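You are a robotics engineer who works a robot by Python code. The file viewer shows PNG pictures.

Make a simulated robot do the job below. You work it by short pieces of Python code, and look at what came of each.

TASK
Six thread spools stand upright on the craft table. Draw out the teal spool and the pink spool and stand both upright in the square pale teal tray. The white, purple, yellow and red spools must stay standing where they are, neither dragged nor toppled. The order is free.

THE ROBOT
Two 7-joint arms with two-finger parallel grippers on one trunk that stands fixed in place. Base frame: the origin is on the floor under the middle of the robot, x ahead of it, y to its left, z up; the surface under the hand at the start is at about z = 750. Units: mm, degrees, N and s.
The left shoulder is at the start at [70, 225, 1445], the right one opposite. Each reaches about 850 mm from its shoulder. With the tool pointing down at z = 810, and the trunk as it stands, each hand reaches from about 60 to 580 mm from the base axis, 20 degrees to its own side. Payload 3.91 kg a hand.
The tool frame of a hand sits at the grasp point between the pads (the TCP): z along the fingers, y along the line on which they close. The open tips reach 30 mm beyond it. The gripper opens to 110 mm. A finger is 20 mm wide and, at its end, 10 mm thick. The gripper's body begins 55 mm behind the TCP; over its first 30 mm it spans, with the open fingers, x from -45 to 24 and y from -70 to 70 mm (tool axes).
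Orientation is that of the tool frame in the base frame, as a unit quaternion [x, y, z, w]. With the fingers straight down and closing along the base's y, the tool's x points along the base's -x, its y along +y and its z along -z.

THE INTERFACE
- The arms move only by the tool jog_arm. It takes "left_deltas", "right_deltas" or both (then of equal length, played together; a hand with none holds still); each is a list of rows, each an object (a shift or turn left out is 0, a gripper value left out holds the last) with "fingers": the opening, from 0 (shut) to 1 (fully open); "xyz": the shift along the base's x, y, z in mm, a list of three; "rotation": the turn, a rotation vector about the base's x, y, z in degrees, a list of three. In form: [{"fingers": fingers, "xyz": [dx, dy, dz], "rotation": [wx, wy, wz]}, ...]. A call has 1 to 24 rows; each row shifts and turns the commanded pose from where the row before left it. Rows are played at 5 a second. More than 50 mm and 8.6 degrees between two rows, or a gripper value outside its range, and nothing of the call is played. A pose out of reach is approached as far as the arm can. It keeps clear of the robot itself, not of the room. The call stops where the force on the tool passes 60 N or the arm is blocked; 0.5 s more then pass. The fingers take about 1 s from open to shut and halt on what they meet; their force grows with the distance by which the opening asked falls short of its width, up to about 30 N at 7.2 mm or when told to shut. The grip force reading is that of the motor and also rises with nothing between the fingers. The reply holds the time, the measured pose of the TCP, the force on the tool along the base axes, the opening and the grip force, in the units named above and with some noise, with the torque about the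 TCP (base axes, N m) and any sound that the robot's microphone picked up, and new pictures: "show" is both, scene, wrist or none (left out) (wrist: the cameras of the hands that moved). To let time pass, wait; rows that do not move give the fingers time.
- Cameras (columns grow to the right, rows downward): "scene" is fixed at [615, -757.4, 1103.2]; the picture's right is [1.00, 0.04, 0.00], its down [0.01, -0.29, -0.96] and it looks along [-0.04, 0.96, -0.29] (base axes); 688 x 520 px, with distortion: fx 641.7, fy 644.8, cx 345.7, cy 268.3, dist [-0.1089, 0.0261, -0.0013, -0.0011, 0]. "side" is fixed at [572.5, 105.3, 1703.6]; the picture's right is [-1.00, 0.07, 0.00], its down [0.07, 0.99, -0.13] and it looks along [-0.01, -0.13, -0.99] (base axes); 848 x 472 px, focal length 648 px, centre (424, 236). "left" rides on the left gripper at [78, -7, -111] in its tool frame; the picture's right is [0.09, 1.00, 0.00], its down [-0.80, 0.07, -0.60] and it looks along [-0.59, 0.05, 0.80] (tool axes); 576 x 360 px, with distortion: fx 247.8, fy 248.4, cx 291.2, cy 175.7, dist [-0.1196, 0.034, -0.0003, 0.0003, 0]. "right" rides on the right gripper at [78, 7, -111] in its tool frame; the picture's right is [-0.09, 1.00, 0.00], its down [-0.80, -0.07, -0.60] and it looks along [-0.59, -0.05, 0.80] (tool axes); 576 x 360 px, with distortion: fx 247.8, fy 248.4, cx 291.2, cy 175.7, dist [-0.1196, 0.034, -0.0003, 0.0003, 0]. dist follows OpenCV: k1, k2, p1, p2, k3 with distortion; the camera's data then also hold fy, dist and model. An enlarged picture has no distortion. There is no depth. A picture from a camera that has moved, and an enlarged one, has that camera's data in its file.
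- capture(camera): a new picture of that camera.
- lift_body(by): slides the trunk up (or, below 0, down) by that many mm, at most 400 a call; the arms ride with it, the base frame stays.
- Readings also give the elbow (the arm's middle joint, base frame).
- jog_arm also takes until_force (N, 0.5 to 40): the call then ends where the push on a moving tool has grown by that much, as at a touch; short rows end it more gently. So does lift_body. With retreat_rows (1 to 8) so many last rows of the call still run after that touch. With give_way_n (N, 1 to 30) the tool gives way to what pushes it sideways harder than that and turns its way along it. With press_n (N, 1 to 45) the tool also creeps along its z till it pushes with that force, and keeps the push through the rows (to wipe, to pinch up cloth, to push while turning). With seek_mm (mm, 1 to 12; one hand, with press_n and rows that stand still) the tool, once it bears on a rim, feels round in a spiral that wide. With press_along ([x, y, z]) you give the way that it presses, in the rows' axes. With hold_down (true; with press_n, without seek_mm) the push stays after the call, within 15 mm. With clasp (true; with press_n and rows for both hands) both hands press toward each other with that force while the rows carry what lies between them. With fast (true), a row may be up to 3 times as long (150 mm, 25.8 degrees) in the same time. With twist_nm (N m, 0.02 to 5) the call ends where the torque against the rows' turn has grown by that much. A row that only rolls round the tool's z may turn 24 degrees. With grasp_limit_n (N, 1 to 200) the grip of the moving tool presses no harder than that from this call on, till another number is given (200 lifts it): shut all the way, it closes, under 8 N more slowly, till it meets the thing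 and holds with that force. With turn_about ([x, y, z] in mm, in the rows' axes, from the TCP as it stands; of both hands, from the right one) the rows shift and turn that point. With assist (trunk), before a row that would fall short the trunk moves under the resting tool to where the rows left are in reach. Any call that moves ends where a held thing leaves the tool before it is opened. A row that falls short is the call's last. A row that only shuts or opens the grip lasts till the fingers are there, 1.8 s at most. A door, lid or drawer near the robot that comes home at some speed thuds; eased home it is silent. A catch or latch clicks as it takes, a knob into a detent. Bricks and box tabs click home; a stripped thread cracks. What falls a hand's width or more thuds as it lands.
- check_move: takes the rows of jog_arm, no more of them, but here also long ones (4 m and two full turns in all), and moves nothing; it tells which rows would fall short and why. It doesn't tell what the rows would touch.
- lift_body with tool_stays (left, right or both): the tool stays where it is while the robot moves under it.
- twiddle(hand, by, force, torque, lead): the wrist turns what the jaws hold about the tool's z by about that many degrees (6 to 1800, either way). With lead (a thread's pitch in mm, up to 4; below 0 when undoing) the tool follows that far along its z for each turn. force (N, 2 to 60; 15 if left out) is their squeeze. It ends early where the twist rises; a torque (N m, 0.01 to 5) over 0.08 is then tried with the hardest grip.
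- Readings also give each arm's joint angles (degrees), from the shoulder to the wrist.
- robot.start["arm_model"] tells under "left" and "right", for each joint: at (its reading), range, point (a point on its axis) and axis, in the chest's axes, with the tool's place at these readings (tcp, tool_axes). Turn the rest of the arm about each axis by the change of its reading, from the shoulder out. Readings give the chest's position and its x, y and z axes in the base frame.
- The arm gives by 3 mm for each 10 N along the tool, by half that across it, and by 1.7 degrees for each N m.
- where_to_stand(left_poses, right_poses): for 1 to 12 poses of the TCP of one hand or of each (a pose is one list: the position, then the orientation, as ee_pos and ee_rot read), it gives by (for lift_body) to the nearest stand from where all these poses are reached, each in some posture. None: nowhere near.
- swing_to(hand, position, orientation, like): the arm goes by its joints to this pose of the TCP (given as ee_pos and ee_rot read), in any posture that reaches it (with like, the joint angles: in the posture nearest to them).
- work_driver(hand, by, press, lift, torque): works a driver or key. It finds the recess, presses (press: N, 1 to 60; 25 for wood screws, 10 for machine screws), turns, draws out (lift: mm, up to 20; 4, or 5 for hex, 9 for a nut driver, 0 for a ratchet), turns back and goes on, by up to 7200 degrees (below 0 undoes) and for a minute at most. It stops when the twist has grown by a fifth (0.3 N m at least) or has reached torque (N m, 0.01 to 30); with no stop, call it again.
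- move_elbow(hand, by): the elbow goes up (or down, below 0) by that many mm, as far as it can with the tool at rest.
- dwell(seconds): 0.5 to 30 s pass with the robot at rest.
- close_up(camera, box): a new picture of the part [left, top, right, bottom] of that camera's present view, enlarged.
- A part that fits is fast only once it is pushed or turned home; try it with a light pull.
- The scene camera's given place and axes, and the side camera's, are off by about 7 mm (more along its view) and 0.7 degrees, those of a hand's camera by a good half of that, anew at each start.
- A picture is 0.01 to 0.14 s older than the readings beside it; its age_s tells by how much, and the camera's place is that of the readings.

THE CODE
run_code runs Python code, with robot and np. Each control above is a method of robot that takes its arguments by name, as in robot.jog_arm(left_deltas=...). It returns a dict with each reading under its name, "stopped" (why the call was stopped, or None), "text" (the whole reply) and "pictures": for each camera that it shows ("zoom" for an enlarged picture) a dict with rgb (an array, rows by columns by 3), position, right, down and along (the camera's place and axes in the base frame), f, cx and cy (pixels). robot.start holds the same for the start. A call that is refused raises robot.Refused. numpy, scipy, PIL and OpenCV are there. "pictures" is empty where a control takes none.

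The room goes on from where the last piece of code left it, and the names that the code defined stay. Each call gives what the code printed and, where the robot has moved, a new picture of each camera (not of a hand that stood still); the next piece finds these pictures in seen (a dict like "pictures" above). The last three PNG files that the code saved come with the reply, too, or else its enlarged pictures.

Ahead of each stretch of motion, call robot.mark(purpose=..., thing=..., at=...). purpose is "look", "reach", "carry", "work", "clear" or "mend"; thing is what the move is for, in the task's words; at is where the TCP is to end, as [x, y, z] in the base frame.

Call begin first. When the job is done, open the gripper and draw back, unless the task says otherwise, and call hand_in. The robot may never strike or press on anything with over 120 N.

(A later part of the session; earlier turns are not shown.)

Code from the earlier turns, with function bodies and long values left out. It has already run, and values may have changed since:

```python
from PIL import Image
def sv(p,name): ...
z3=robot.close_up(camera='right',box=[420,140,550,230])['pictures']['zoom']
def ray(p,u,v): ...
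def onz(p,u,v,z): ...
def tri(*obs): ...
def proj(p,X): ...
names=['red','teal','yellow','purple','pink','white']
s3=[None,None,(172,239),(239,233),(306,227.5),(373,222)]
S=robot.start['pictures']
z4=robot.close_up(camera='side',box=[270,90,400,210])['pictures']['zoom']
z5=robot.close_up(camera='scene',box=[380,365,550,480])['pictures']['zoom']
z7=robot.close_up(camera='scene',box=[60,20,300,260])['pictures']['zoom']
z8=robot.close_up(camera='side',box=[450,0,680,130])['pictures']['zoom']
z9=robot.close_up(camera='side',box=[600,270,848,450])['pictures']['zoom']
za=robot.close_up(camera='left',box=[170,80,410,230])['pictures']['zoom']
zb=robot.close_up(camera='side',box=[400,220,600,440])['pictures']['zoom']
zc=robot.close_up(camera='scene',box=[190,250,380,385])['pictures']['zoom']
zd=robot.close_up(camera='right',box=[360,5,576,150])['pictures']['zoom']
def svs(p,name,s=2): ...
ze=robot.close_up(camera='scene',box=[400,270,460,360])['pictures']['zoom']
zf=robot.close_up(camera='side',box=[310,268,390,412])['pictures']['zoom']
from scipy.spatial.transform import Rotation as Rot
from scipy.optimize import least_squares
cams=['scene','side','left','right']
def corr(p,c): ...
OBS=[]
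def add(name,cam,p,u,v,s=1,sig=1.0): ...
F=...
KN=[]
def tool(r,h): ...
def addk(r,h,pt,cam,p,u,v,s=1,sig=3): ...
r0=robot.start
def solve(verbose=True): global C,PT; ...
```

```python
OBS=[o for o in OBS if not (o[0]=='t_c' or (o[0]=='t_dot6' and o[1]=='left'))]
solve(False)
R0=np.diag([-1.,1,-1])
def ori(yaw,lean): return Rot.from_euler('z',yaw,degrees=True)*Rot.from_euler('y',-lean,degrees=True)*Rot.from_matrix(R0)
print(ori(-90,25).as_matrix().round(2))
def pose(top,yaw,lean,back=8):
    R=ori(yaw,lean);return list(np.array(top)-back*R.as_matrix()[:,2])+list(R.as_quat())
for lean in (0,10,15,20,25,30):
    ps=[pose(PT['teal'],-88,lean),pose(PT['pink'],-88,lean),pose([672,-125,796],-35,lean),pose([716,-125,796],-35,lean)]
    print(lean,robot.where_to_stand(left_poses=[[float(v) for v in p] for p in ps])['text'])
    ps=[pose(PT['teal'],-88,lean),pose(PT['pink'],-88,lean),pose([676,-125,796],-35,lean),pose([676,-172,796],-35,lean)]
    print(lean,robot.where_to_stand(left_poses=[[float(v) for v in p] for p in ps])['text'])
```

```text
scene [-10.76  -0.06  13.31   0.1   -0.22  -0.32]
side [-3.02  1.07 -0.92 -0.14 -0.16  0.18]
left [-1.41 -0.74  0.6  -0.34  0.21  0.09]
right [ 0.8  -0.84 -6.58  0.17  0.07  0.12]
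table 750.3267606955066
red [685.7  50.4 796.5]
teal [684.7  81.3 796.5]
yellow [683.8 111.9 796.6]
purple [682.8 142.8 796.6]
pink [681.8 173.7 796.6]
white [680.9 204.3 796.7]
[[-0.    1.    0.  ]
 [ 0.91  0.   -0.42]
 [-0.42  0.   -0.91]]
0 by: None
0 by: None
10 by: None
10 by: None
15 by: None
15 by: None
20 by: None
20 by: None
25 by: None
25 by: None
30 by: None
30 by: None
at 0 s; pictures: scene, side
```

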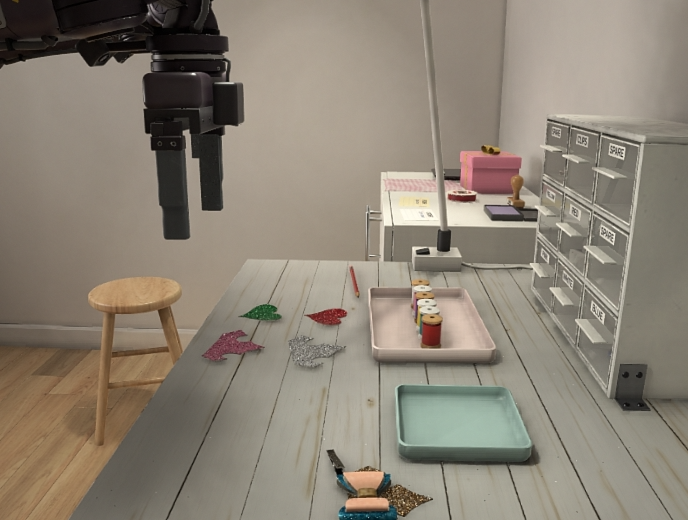

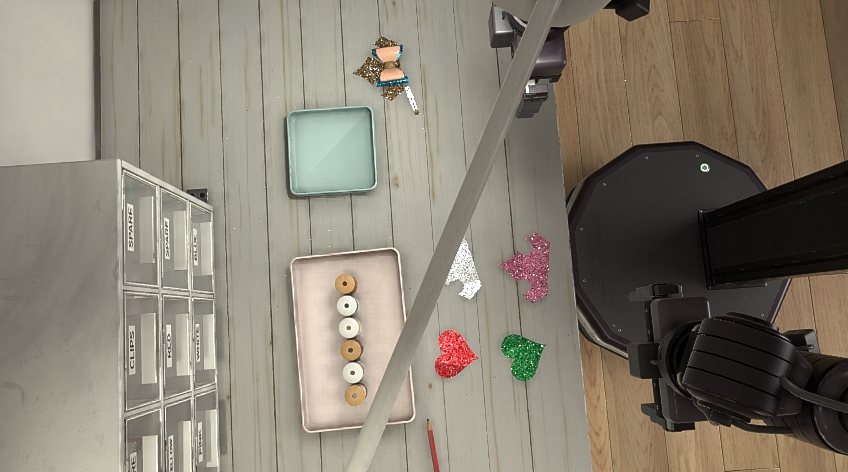

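```python
import time
AM=robot.start['arm_model']
def fk(h,q,zc=1445.1,allp=False):
    m=AM[h];R=np.eye(3);t=np.zeros(3);pts=[]
    for i in range(7):
        p=np.array(m['point'][i]);a=np.array(m['axis'][i]);a=a/np.linalg.norm(a)
        pts.append(R@p+t)
        th=np.radians(q[i]-m['at'][i]);K=np.array([[0,-a[2],a[1]],[a[2],0,-a[0]],[-a[1],a[0],0]])
        Ri=np.eye(3)+np.sin(th)*K+(1-np.cos(th))*K@K
        t=t+R@(p-Ri@p);R=R@Ri
    Cx=np.array(robot.start['chest axes']).T;c=np.array([4.3,0.1,zc])
    P=c+Cx@(R@np.array(m['tcp'])+t);RR=Cx@R@np.array(m['tool_axes']).T
    if allp: return P,RR,[c+Cx@p for p in pts]
    return P,RR
def ik(h,ps,zc,q0,margin=3):
    rg=np.array(AM[h]['range']);Rt=Rot.from_quat(ps[3:]).as_matrix()
    def r(q):
        P,R=fk(h,q,zc);return np.r_[P-ps[:3],300*Rot.from_matrix(R@Rt.T).as_rotvec(),0.003*(q-q0)]
    s=least_squares(r,np.clip(q0,rg[:,0]+margin+.1,rg[:,1]-margin-.1),bounds=(rg[:,0]+margin,rg[:,1]-margin),max_nfev=60)
    return s.x,np.linalg.norm(s.fun[:6])
print(fk('left',AM['left']['at']))
t0=time.time()
def wts(h,ps): return robot.where_to_stand(**{h+'_poses':[[float(v) for v in p] for p in ps]})['text']
for lean in (0,15,30,45):
    for nm,h,p in [('teal','left',pose(PT['teal'],-88,lean)),('pink','left',pose(PT['pink'],-88,lean)),('tray','left',pose([672,-120,796],-50,lean)),('teal','right',pose(PT['teal'],80,lean)),('pink','right',pose(PT['pink'],80,lean))]:
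        q,e=ik(h,np.array(p),1120,np.array([60,-10,0,40,0,-80,0.]))
        print(lean,nm,h,wts(h,[p]),q.round(0),round(e,1))
print(time.time()-t0)
```

```text
(array([ 337.36632,  161.6    , 1013.59816]), array([[-1.00000888e+00,  1.00000000e-04,  1.30000000e-03],
       [ 1.00000000e-04,  1.00000000e+00,  0.00000000e+00],
       [-1.30000000e-03, -2.40000000e-07, -1.00000888e+00]]))
0 teal left by: None [ 65.  -9.  -4.  25. -33. -90. -46.] 0.0
0 pink left by: -400.0 [ 60.  -1.   4.  34. -43. -95. -46.] 0.0
0 tray left by: None [ 68. -20. -15.  19. -44. -78.  18.] 61.8
0 teal right by: None [ 70. -20. -11.  14. -31. -80. -27.] 42.4
0 pink right by: None [ 66. -20. -22.  23. -50. -71.  -1.] 102.1
15 teal left by: -400.0 [ 61.  -8.  12.  30. -40. -89. -48.] 0.0
15 pink left by: -400.0 [ 60.  -1.  20.  32. -49. -94. -49.] 0.0
15 tray left by: None [ 68. -20. -18.  19. -42. -66.  18.] 16.4
15 teal right by: None [ 74. -20.   2.   5. -20. -71. -42.] 11.6
15 pink right by: None [ 68. -20. -18.  17. -49. -60.  -4.] 67.0
30 teal left by: -400.0 [ 60.  -8.  29.  30. -43. -88. -53.] 0.0
30 pink left by: -400.0 [ 60.  -1.  37.  29. -47. -94. -58.] 0.0
30 tray left by: -400.0 [ 49. -20. -12.  44. -26. -67.  -1.] 0.0
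30 teal right by: None [ 64. -18.  13.  19. -27. -71. -44.] 0.0
30 pink right by: None [ 70. -20.  -7.  10. -44. -52. -17.] 37.7
45 teal left by: -500.0 [ 61.  -6.  46.  24. -43. -87. -62.] 0.0
45 pink left by: -500.0 [ 63.   2.  52.  21. -42. -93. -69.] 0.0
45 tray left by: -500.0 [ 37. -20.  -8.  57. -25. -57. -10.] 0.0
45 teal right by: -500.0 [ 60. -16.  24.  22. -40. -65. -42.] 0.0
45 pink right by: None [ 69. -20.  16.   5. -32. -50. -41.] 15.9
4.250904321670532
at 0 s; pictures: scene, side
```

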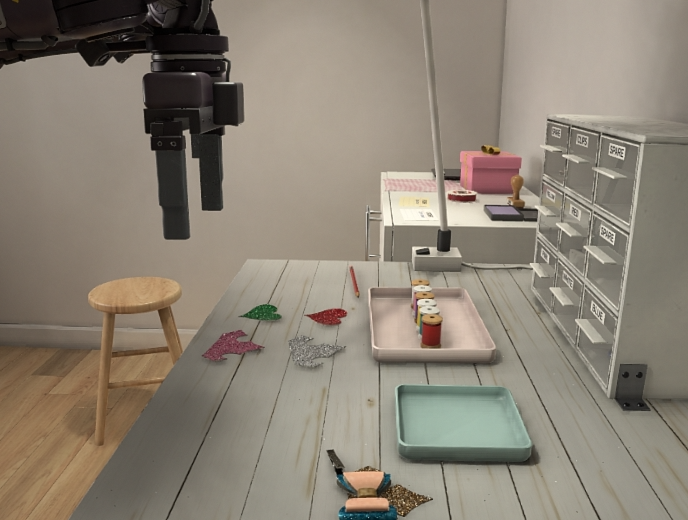

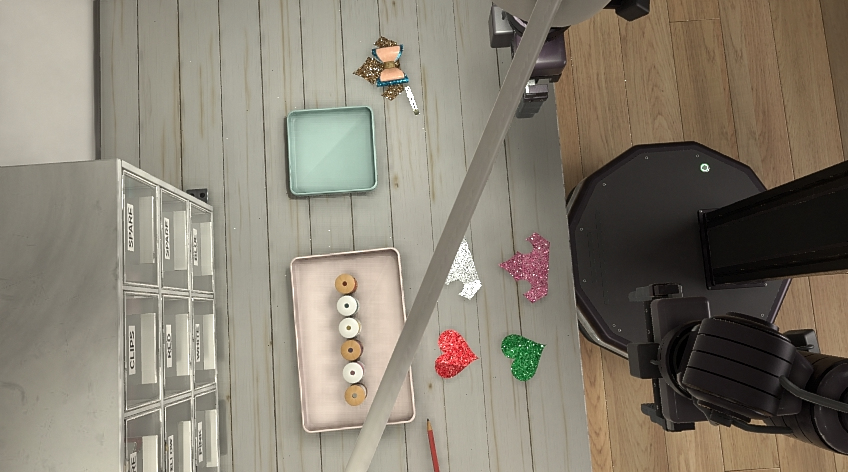

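```python
t0=time.time()
for lean in (30,35):
    for pl in [(672,-122),(695,-158),(668,-162),(714,-120),(680,-164)]:
        s=''
        for yaw in (-45,-60,-75):
            p=pose([*pl,796],yaw,lean)
            q,e=ik('left',np.array(p),1080,np.array([60,-10,0,40,0,-80,0.]))
            s+=f" | {yaw} {wts('left',[p])} e{e:.0f} {q.round(0).astype(int).tolist()}"
        print(lean,pl,s)
print(time.time()-t0)
sd=corr(S['side'],C['side'])
print('table edge',[onz(sd,*uv,750).round(0) for uv in [(557,120),(570,290),(588,470)]])
rr=corr(S['right'],C['right'])
print('table edge',[onz(rr,*uv,750).round(0) for uv in [(0,38),(150,16),(280,1)]])
sc=corr(S['scene'],C['scene'])
b=onz(sc,437,271,750);print('lamp base',b)
for uv in [(444,240),(425,0)]:
    o,d=ray(sc,*uv)
    print([ (o+d*(y-o[1])/d[1]).round(0) for y in (320,370,420,470)])
for z in (1230,1280,1330,1380):
    print(z,[onz(sd,*uv,z).round(0) for uv in [(357,470),(450,236),(548,0),(550,26)]])
```

```text
30 (672, -122)  | -45 by: -400.0 e0 [50, -20, -14, 49, -30, -71, 9] | -60 by: -400.0 e0 [56, -20, -5, 39, -40, -70, -1] | -75 by: None e0 [66, -20, 3, 22, -43, -68, -17]
30 (695, -158)  | -45 by: None e6 [70, -20, -28, 21, -41, -50, 30] | -60 by: None e14 [71, -20, -17, 15, -43, -51, 9] | -75 by: None e27 [75, -20, -1, 6, -40, -55, -17]
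30 (668, -162)  | -45 by: -400.0 e0 [59, -20, -23, 37, -38, -62, 26] | -60 by: None e0 [71, -20, -23, 18, -49, -49, 19] | -75 by: None e14 [73, -20, -10, 12, -50, -53, -3]
30 (714, -120)  | -45 by: None e0 [65, -20, -12, 25, -27, -60, 6] | -60 by: None e4 [75, -20, -1, 7, -28, -56, -14] | -75 by: None e16 [76, -20, 14, 5, -19, -63, -43]
30 (680, -164)  | -45 by: None e0 [69, -20, -32, 22, -45, -49, 36] | -60 by: None e9 [71, -20, -21, 18, -47, -49, 16] | -75 by: None e22 [73, -20, -8, 11, -47, -53, -7]
35 (672, -122)  | -45 by: -500.0 e0 [44, -20, -13, 56, -24, -69, 2] | -60 by: -500.0 e0 [51, -20, -3, 45, -40, -68, -4] | -75 by: -500.0 e0 [61, -20, 6, 28, -44, -67, -18]
35 (695, -158)  | -45 by: -500.0 e0 [60, -19, -21, 33, -32, -55, 18] | -60 by: None e3 [71, -20, -15, 14, -41, -47, 6] | -75 by: None e17 [75, -20, 4, 5, -36, -54, -23]
35 (668, -162)  | -45 by: -500.0 e0 [51, -20, -20, 47, -30, -63, 15] | -60 by: -500.0 e0 [58, -20, -13, 35, -43, -58, 8] | -75 by: None e4 [73, -20, -6, 9, -47, -50, -8]
35 (714, -120)  | -45 by: -500.0 e0 [57, -19, -11, 36, -25, -61, 2] | -60 by: None e0 [65, -20, 2, 22, -29, -59, -16] | -75 by: None e8 [75, -20, 20, 5, -14, -62, -51]
35 (680, -164)  | -45 by: -500.0 e0 [55, -20, -21, 41, -31, -60, 17] | -60 by: -500.0 e0 [65, -20, -16, 24, -43, -51, 9] | -75 by: None e12 [74, -20, -4, 8, -44, -51, -13]
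5.688047885894775
table edge [array([ 356., -176.,  750.]), array([362.,  81., 750.]), array([362., 336., 750.])]
table edge [array([ 354., -586.,  750.]), array([ 353., -360.,  750.]), array([ 357., -187.,  750.])]
lamp base [728.263515   416.66130805 750.        ]
[array([727., 320., 834.]), array([733., 370., 822.]), array([739., 420., 809.]), array([745., 470., 797.])]
[array([ 682.,  320., 1218.]), array([ 686.,  370., 1224.]), array([ 690.,  420., 1229.]), array([ 693.,  470., 1235.])]
1230 [array([ 632.,  209., 1230.]), array([ 554.,   48., 1230.]), array([ 464., -130., 1230.]), array([ 464., -109., 1230.])]
1280 [array([ 626.,  198., 1280.]), array([ 556.,   54., 1280.]), array([ 476., -105., 1280.]), array([ 476.,  -86., 1280.])]
1330 [array([ 620.,  187., 1330.]), array([ 558.,   60., 1330.]), array([ 487.,  -80., 1330.]), array([ 488.,  -63., 1330.])]
1380 [array([ 614.,  176., 1380.]), array([ 561.,   66., 1380.]), array([ 499.,  -55., 1380.]), array([ 499.,  -41., 1380.])]
at 0 s; pictures: scene, side
```

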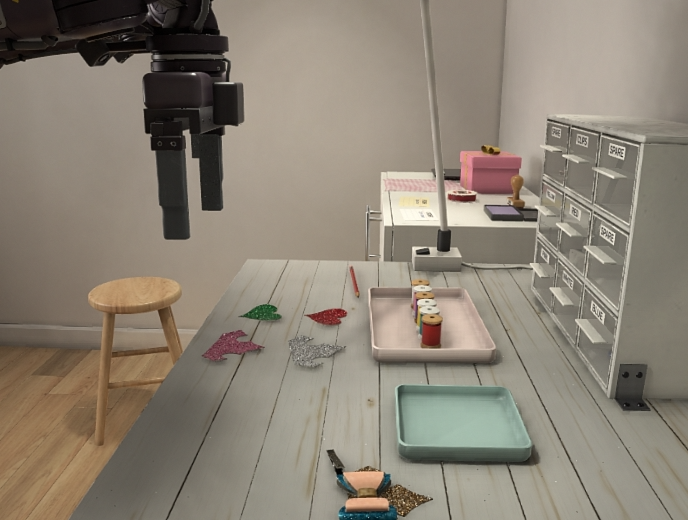

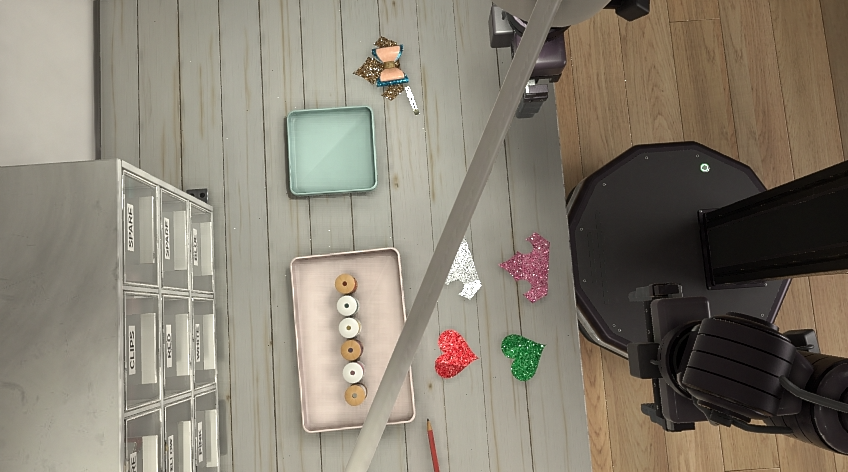

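```python
LEAN=35
def rows_from(P,Rs,f=None):
    out=[]
    for i in range(1,len(P)):
        r={'xyz':[float(v) for v in P[i]-P[i-1]],'rotation':[float(v) for v in np.degrees((Rs[i]*Rs[i-1].inv()).as_rotvec())]}
        if f is not None: r['fingers']=float(f[i] if hasattr(f,'__len__') else f)
        out.append(r)
    return out
def ease(n): 
    t=np.linspace(0,1,n+1);return 0.35*t+0.65*(3*t**2-2*t**3)
def line(r,h,P1,R1,n,f=None):
    P0=np.array(r[h+'_ee_pos']);Ra=Rot.from_quat(r[h+'_ee_rot'])
    w=(R1*Ra.inv()).as_rotvec() if R1 is not None else np.zeros(3)
    s=ease(n)
    return rows_from([P0+(np.array(P1)-P0)*k for k in s],[Rot.from_rotvec(w*k)*Ra for k in s],f)
def grasp_tcp(top,R): return np.array(top)-[0,0,4]-14*R.as_matrix()[:,2]
MID=np.array([612,185,925.]);RM=ori(-52,LEAN)
L=line(r0,'left',MID,RM,12,0.5);Rr=line(r0,'right',[262,-250,1002.5],None,12)
print(robot.check_move(left_deltas=L,right_deltas=Rr)['text'])
q=np.array(AM['left']['at'])
for zc in (1445,1350,1250,1150,1075):
    q,e=ik('left',np.r_[MID,RM.as_quat()],zc,q);pts=fk('left',q,zc,True)[2]
    print(zc,q.round(0),round(e,1),pts[3].round(0),pts[5].round(0))
RG=ori(-88,LEAN);RP=ori(-42,LEAN)
for nm,P,R in [('pre',grasp_tcp(PT['pink'],RG)+[0,0,45],RG),('pink',grasp_tcp(PT['pink'],RG),RG),('up',grasp_tcp(PT['pink'],RG)+[0,0,65],RG),('half',np.array([675,10,870.]),ori(-65,LEAN)),('Aup',grasp_tcp([669,-166,840],RP),RP),('A',grasp_tcp([669,-166,796],RP),RP),('teal',grasp_tcp(PT['teal'],RG),RG),('B',grasp_tcp([714,-121,796],RP),RP)]:
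    q,e=ik('left',np.r_[P,R.as_quat()],1075,q);pts=fk('left',q,1075,True)[2]
    print(nm,P.round(0),q.round(0),round(e,1),pts[3].round(0),pts[5].round(0))
```

```text
right hand would fall short: row 3, 4, 5, 6, 7, 8, 9, 10, 11, 12 (row 3: the arm would meet the robot's body; short by 14.0 mm and 0.0 degrees; another posture of the arm reaches the last pose; with assist the robot looks for a place from which the rows are in reach)
1445 [ 26.  -1.  22.  50. -43. -55. -34.] 0.0 [ 219.  228. 1184.] [ 545.  271. 1081.]
1350 [ 27.  -8.  31.  67. -56. -73. -23.] 0.0 [ 221.  193. 1092.] [ 545.  271. 1081.]
1250 [ 40. -20.  50.  76. -75. -96. -14.] 0.0 [ 264.  137. 1038.] [ 545.  271. 1081.]
1150 [  58.  -20.   60.   68.  -81. -112.   -7.] 40.4 [ 319.  139. 1004.] [ 584.  278. 1070.]
1075 [  42.  -20.   23.   95.    2. -112.  -63.] 13.3 [276. 130. 877.] [ 546.  266. 1073.]
pre [682. 182. 849.] [  61.  -10.   38.   50.   -9. -110.  -90.] 0.0 [339. 184. 946.] [ 678.  291. 1005.]
pink [682. 182. 804.] [  59.   -9.   39.   47.  -10. -105.  -92.] 0.0 [334. 189. 933.] [678. 291. 960.]
up [682. 182. 869.] [  63.  -11.   38.   51.   -8. -112.  -89.] 0.0 [342. 182. 953.] [ 678.  291. 1025.]
half [675.  10. 870.] [ 58. -20.  28.  52. -68. -92.  -2.] 0.0 [321. 131. 937.] [ 629.  109. 1026.]
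Aup [ 663. -161.  847.] [ 54. -20. -21.  50. -36. -68.  26.] 0.0 [309. 116. 928.] [ 582.  -88. 1003.]
A [ 663. -161.  803.] [ 52. -18. -25.  48. -33. -62.  24.] 0.0 [304. 123. 916.] [582. -88. 959.]
teal [684.  89. 804.] [ 70.  -1.  29.  15. -64. -82. -33.] 0.0 [358. 231. 987.] [681. 198. 960.]
B [ 708. -116.  803.] [ 61. -15. -23.  35. -39. -54.  26.] 0.0 [333. 142. 953.] [627. -43. 959.]
at 0 s; pictures: scene, side
```

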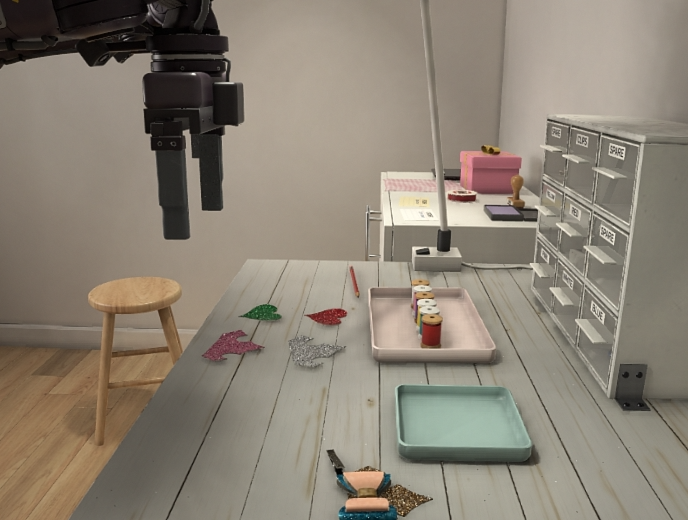

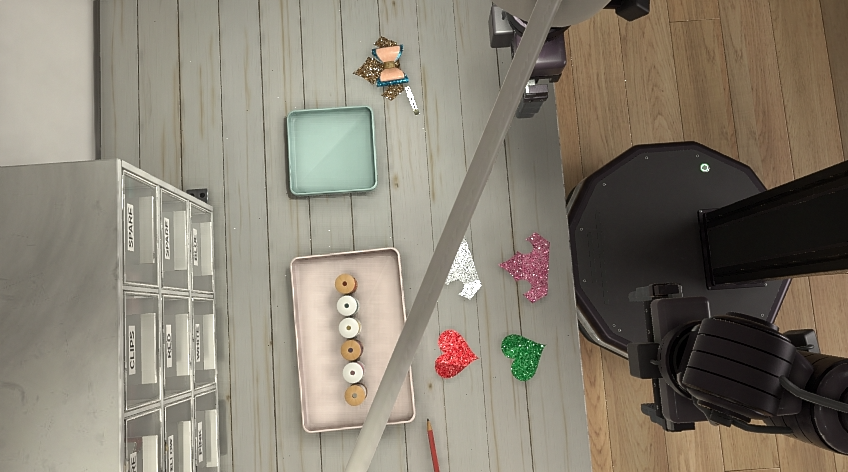

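```python
for tgt in ([262,-350,1002.5],[262,-420,1002.5],[262,-480,1002.5],[262,-540,1002.5],[262,-300,930],[262,-400,950]):
    Rr=line(r0,'right',tgt,None,12)
    print(tgt,robot.check_move(right_deltas=Rr)['text'][:200])
def sim(seq,q,h='left',n=8):
    prev=None
    for nm,P,R,zc in seq:
        emax=0
        if prev is not None:
            w=(R*prev[1].inv()).as_rotvec()
            for k in np.linspace(0,1,n+1)[1:]:
                q,e=ik(h,np.r_[prev[0]+(P-prev[0])*k,(Rot.from_rotvec(w*k)*prev[1]).as_quat()],prev[2]+(zc-prev[2])*k,q,2);emax=max(e,emax)
            pts=fk(h,q,zc,True)[2]
            print('  ',nm,q.round(0),'err',round(emax,1),'elbow',pts[3].round(0))
        prev=(P,R,zc)
for zc,MID,ym in [(1115,np.array([630,185,905.]),-30),(1135,np.array([630,185,905.]),-30)]:
    RM=ori(ym,LEAN);print(zc,MID,ym)
    g=grasp_tcp(PT['pink'],RG);g2=grasp_tcp(PT['teal'],RG)
    sim([('s',np.array(r0['left_ee_pos']),Rot.from_quat(r0['left_ee_rot']),1445),('mid',MID,RM,1445),('low',MID,RM,zc),('pre',g+[0,0,45],RG,zc),('g',g,RG,zc),('up',g+[0,0,62],RG,zc),('Aup',grasp_tcp([669,-166,845],RP),RP,zc),('A',grasp_tcp([669,-166,796],RP),RP,zc),('Aup',grasp_tcp([669,-166,845],RP),RP,zc),('pre',g2+[0,0,45],RG,zc),('g',g2,RG,zc),('up',g2+[0,0,62],RG,zc),('Bup',grasp_tcp([712,-121,845],RP),RP,zc),('B',grasp_tcp([712,-121,796],RP),RP,zc)],np.array(AM['left']['at']),n=6)
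```

```text
[262, -350, 1002.5] right hand would fall short: row 2, 3, 4, 5, 6, 7, 8, 9, 10, 11, 12 (row 2: the arm would meet the robot's body; short by 15.0 mm and 0.0 degrees; another posture of the arm reaches the last pose; wit
[262, -420, 1002.5] right hand would fall short: row 1, 2, 3, 4, 5, 6, 7, 8, 9, 10, 11, 12 (row 1: the arm would meet the robot's body; short by 6.0 mm and 0.0 degrees; another posture of the arm reaches the last pose; w
[262, -480, 1002.5] right hand would fall short: row 1, 2, 3, 4, 5, 6, 7, 8, 9, 10, 11, 12 (row 1: the arm would meet the robot's body; short by 7.0 mm and 0.0 degrees; another posture of the arm reaches the last pose; w
[262, -540, 1002.5] right hand would fall short: row 1, 2, 3, 4, 5, 6, 7, 8, 9, 10, 11, 12 (row 1: the arm would meet the robot's body; short by 7.0 mm and 0.0 degrees; another posture of the arm reaches the last pose; w
[262, -300, 930] every row is in reach
[262, -400, 950] right hand would fall short: row 3, 4, 5, 6, 7, 8, 9, 10, 11, 12 (row 3: the arm would meet the robot's body; short by 24.0 mm and 0.0 degrees; another posture of the arm reaches the last pose; with a
1115 [630. 185. 905.] -30
   mid [ 22.   5.   1.  52. -29. -40.  -7.] err 0.0 elbow [ 202.  251. 1176.]
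   low [ 36. -21.  29.  94. -42. -99. -10.] err 0.0 elbow [253. 126. 898.]
   pre [  60.   -9.   43.   45.  -23. -105.  -80.] err 0.0 elbow [337. 193. 978.]
   g [ 58.  -6.  42.  39. -23. -99. -82.] err 0.0 elbow [333. 206. 968.]
   up [  61.   -9.   43.   47.  -23. -108.  -80.] err 0.0 elbow [339. 190. 983.]
   Aup [ 49. -21. -20.  50. -25. -67.  14.] err 0.0 elbow [294. 111. 949.]
   A [ 48. -20. -24.  46. -22. -60.  13.] err 0.0 elbow [291. 116. 941.]
   Aup [ 49. -21. -20.  50. -25. -67.  14.] err 0.0 elbow [294. 111. 949.]
   pre [ 70.  -0.  29.  14. -65. -82. -32.] err 0.0 elbow [ 359.  233. 1031.]
   g [ 67.  -0.  26.  13. -57. -77. -42.] err 0.0 elbow [ 354.  232. 1015.]
   up [ 72.  -0.  30.  13. -68. -83. -29.] err 0.0 elbow [ 362.  233. 1039.]
   Bup [ 55. -19. -13.  42. -26. -64.   7.] err 0.0 elbow [314. 123. 970.]
   B [ 54. -18. -15.  36. -23. -57.   5.] err 0.0 elbow [312. 126. 965.]
1135 [630. 185. 905.] -30
   mid [ 22.   5.   1.  52. -29. -40.  -7.] err 0.0 elbow [ 202.  251. 1176.]
   low [ 40. -21.  36.  89. -69. -99.  10.] err 0.0 elbow [266. 130. 927.]
   pre [ 65.   2.  44.  24. -56. -96. -51.] err 2.0 elbow [ 348.  247. 1021.]
   g [ 63.   4.  38.  20. -48. -88. -59.] err 0.0 elbow [ 343.  256. 1012.]
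   up [  66.    1.   47.   25.  -59. -100.  -48.] err 0.0 elbow [ 350.  243. 1026.]
   Aup [ 48. -21. -21.  49. -22. -64.  11.] err 0.0 elbow [290. 111. 964.]
   A [ 47. -20. -24.  44. -19. -57.  10.] err 0.0 elbow [287. 114. 959.]
   Aup [ 48. -21. -21.  49. -22. -64.  11.] err 0.0 elbow [290. 111. 964.]
   pre [ 69.  -0.  27.  14. -62. -79. -36.] err 0.0 elbow [ 357.  233. 1044.]
   g [ 66.  -0.  25.  12. -52. -75. -47.] err 0.0 elbow [ 353.  233. 1031.]
   up [ 70.  -0.  28.  14. -65. -81. -33.] err 0.0 elbow [ 359.  233. 1050.]
   Bup [ 54. -19. -13.  41. -22. -62.   4.] err 0.0 elbow [310. 122. 985.]
   B [ 54. -19. -15.  33. -20. -54.   2.] err 0.0 elbow [310. 123. 984.]
at 0 s; pictures: scene, side
```

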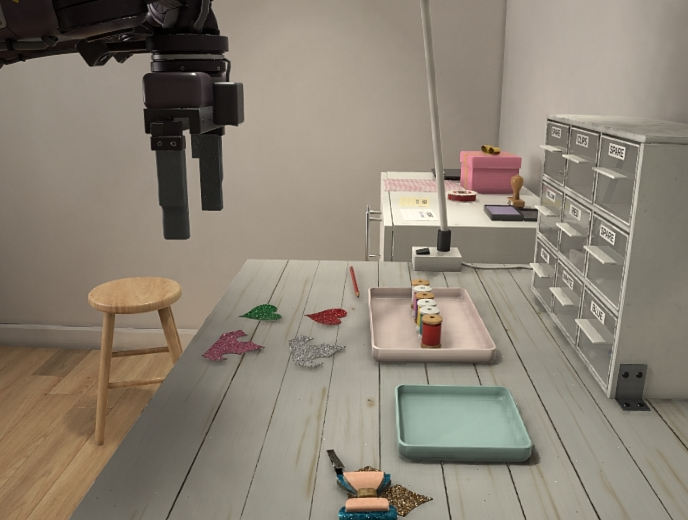

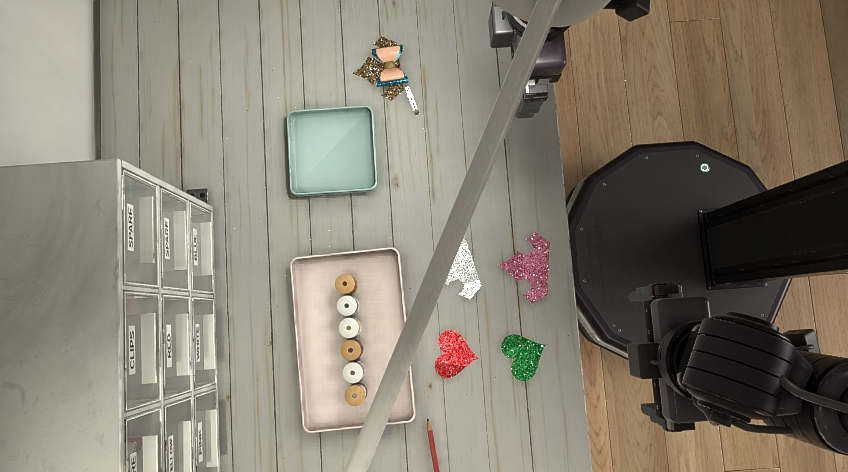

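```python
for tgt in ([262,-181,1002],[262,-181,970],[262,-200,960],[262,-225,950],[262,-250,940]):
    Rr=line(r0,'right',tgt,None,10)
    print(tgt,robot.check_move(right_deltas=Rr)['text'][:200])
zc=1095
for MID,ym in [(np.array([570,180,925.]),-12),(np.array([600,180,915.]),-20)]:
    RM=ori(ym,LEAN);print(zc,MID,ym, robot.check_move(left_deltas=line(r0,'left',MID,RM,10,0.5))['text'])
    g=grasp_tcp(PT['pink'],RG);g2=grasp_tcp(PT['teal'],RG)
    sim([('s',np.array(r0['left_ee_pos']),Rot.from_quat(r0['left_ee_rot']),1445),('mid',MID,RM,1445),('low',MID,RM,1250),('low',MID,RM,1170),('low',MID,RM,zc),('pre',g+[0,0,45],RG,zc),('g',g,RG,zc),('up',g+[0,0,62],RG,zc),('Aup',grasp_tcp([669,-166,845],RP),RP,zc),('pre',g2+[0,0,45],RG,zc),('g',g2,RG,zc)],np.array(AM['left']['at']),n=8)
```

```text
[262, -181, 1002] every row is in reach
[262, -181, 970] every row is in reach
[262, -200, 960] every row is in reach
[262, -225, 950] every row is in reach
[262, -250, 940] every row is in reach
1095 [570. 180. 925.] -12 every row is in reach
   mid [  6.  10. -12.  79. -14. -46.  16.] err 0.0 elbow [ 119.  274. 1153.]
   low [  9.  -3.   5. 105. -34. -78.  18.] err 0.0 elbow [136. 214. 957.]
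   low [ 16. -12.  11. 111. -37. -93.  13.] err 0.0 elbow [172. 164. 894.]
   low [  26.  -18.   13.  113.  -35. -105.    9.] err 0.0 elbow [213. 138. 845.]
   pre [  60.  -10.   39.   49.  -12. -108.  -89.] err 0.0 elbow [337. 186. 961.]
   g [  58.   -8.   39.   44.  -12. -102.  -90.] err 0.0 elbow [332. 194. 949.]
   up [  61.  -10.   39.   50.  -11. -110.  -88.] err 0.0 elbow [339. 184. 966.]
   Aup [ 51. -21. -20.  51. -29. -68.  18.] err 0.0 elbow [299. 111. 936.]
   pre [ 73.  -0.  30.  13. -68. -83. -28.] err 0.0 elbow [ 362.  235. 1022.]
   g [ 69.  -0.  27.  13. -61. -79. -37.] err 0.0 elbow [ 357.  233. 1003.]
1095 [600. 180. 915.] -20 every row is in reach
   mid [ 12.   7.  -6.  68. -21. -42.   6.] err 0.0 elbow [ 155.  259. 1158.]
   low [ 16.  -5.  11.  96. -44. -76.  15.] err 0.0 elbow [170. 204. 967.]
   low [ 24. -16.  20. 101. -49. -91.  11.] err 0.0 elbow [205. 150. 912.]
   low [  32.  -21.   21.  105.  -41. -103.    2.] err 0.0 elbow [236. 124. 865.]
   pre [  61.  -10.   41.   48.  -16. -108.  -85.] err 0.0 elbow [338. 187. 962.]
   g [  58.   -8.   40.   44.  -17. -102.  -87.] err 0.0 elbow [333. 196. 950.]
   up [  62.  -10.   41.   49.  -16. -110.  -85.] err 0.0 elbow [340. 185. 967.]
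   Aup [ 51. -21. -20.  51. -29. -68.  18.] err 0.0 elbow [299. 111. 936.]
   pre [ 73.  -0.  30.  13. -68. -83. -28.] err 0.0 elbow [ 362.  235. 1022.]
   g [ 69.  -0.  27.  13. -61. -79. -37.] err 0.0 elbow [ 357.  233. 1003.]
at 0 s; pictures: scene, side
```

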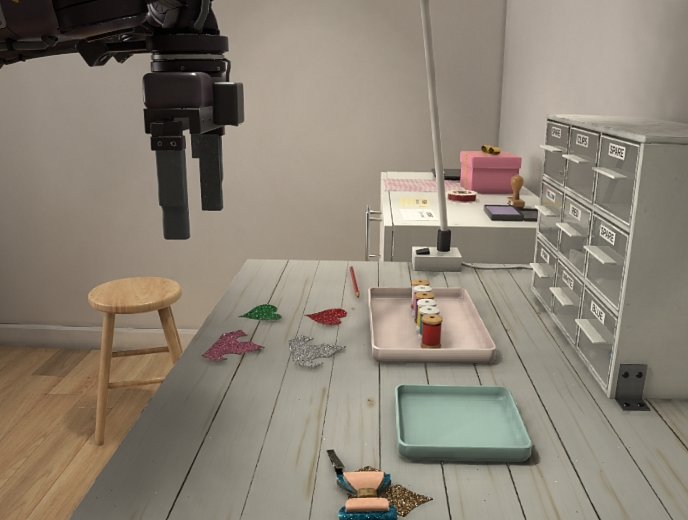

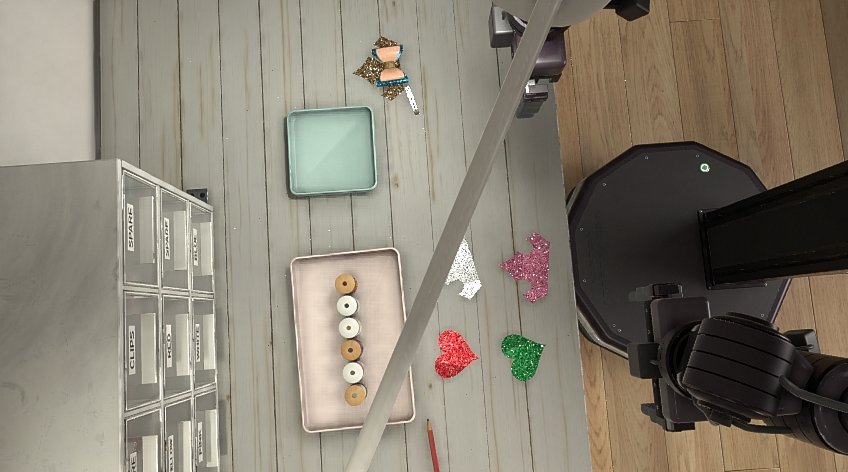

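```python
MID=np.array([585,180,920.]);RM=ori(-12,LEAN)
L=line(r0,'left',MID,RM,10,0.47);Rr=line(r0,'right',[262,-181,990],None,10)
ck=robot.check_move(left_deltas=L,right_deltas=Rr)['text'];print(ck)
assert 'every row' in ck
robot.mark(purpose='reach',thing='pink spool',at=[float(v) for v in grasp_tcp(PT['pink'],RG)])
r=robot.jog_arm(left_deltas=L,right_deltas=Rr);print(r['text'])
```

```text
every row is in reach
t: 3.1
left_ee_pos: [581.8, 180.5, 922.6]
left_ee_rot: [0.099, 0.949, -0.032, 0.299]
left_wrist_force: [-0.3, 0.7, -0.2]
left_moment: [0.0, -0.01, 0.0]
left_gripper_width: 51.7
left_finger_force: 0.0
left_joint angles: [7.9, 10.5, -12.8, 75.9, -14.0, -44.8, 16.6]
left_elbow: [129.7, 272.7, 1155.8]
right_ee_pos: [262.9, -180.5, 993.3]
right_ee_rot: [-0.001, 1.0, 0.001, -0.001]
right_wrist_force: [-0.8, -0.1, 0.4]
right_moment: [0.0, -0.03, -0.01]
right_gripper_width: 110.1
right_finger_force: 0.2
right_joint angles: [-34.5, -4.9, 3.2, 127.1, -43.2, -93.2, 37.7]
right_elbow: [-85.3, -204.1, 1189.5]
left joints allow a turn about the tool's z of: [300.0, -60.0]
right joints allow a turn about the tool's z of: [200.0, -30.0]
trunk travel left (down, up): [-940.0, 0.0]
chest position: [4.1, 0.5, 1445.1]
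chest axes: [[1.0, 0.0, -0.0022], [0.0, 1.0, -0.0003], [0.0022, 0.0003, 1.0]]
at 3 s; pictures: scene, right, left, side
```

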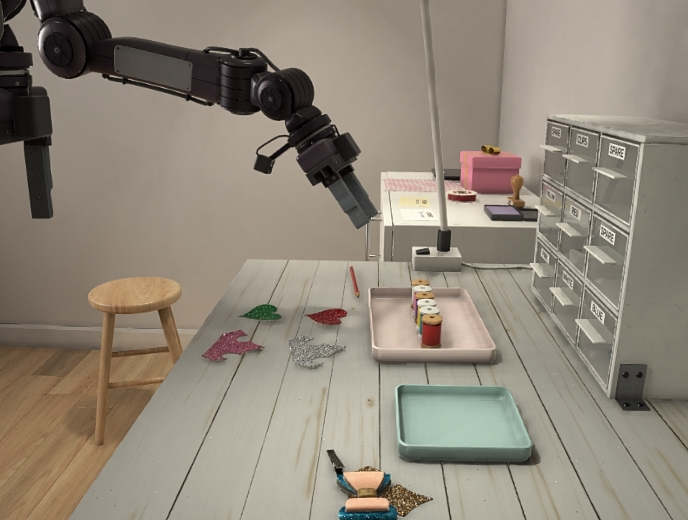

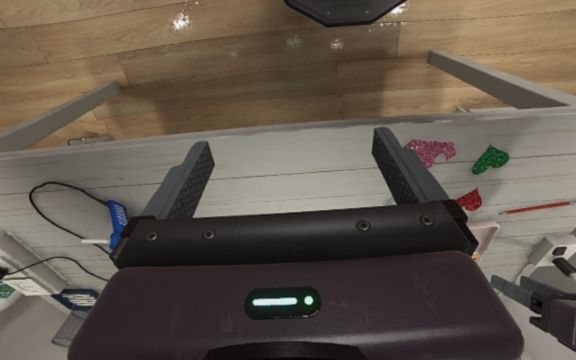

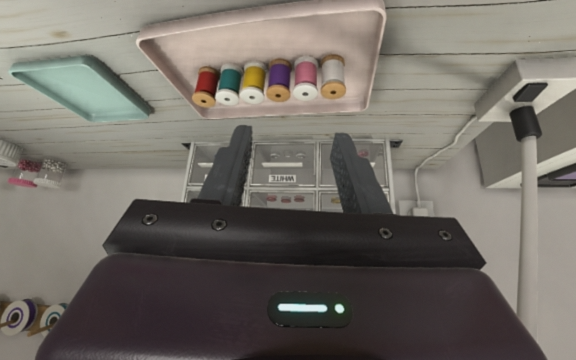

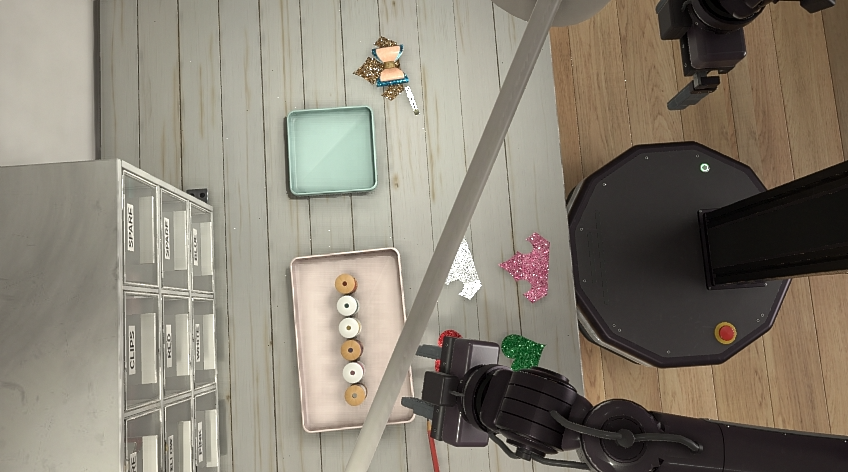

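```python
r1=r
ya=robot.close_up(camera='left',box=[180,40,380,165])['pictures']['zoom'];svs(ya,'ya.png')
yb=robot.close_up(camera='side',box=[330,320,500,430])['pictures']['zoom'];svs(yb,'yb.png')
yc=robot.close_up(camera='scene',box=[300,150,420,240])['pictures']['zoom'];svs(yc,'yc.png')
r=robot.lift_body(by=-345,tool_stays='left');print(r['text'])
```

```text
t: 7.0
left_ee_pos: [581.3, 180.5, 923.1]
left_ee_rot: [0.099, 0.949, -0.032, 0.299]
left_wrist_force: [-0.4, -1.0, -0.5]
left_moment: [0.02, -0.01, -0.03]
left_gripper_width: 51.7
left_finger_force: 0.0
left_joint angles: [12.8, -4.1, 6.7, 104.5, -39.7, -81.4, 21.8]
left_elbow: [157.6, 204.9, 935.4]
left hand out of reach, approached as far as the arm can: row 1
right_ee_pos: [261.1, -182.9, 774.6]
right_ee_rot: [-0.001, 1.0, 0.001, -0.001]
right_wrist_force: [0.5, 0.0, -1.1]
right_moment: [-0.02, -0.01, -0.02]
right_gripper_width: 110.1
right_finger_force: 0.0
right_joint angles: [-34.7, -4.8, 3.2, 127.3, -42.7, -93.1, 37.2]
right_elbow: [-84.0, -200.1, 964.6]
trunk travel left (down, up): [-722.0, 218.0]
chest position: [2.9, -0.8, 1226.6]
chest axes: [[1.0, 0.0, -0.0022], [0.0, 1.0, -0.0001], [0.0022, 0.0001, 1.0]]
at 7 s; pictures: scene, right, side, ya.png, yb.png, yc.png
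```

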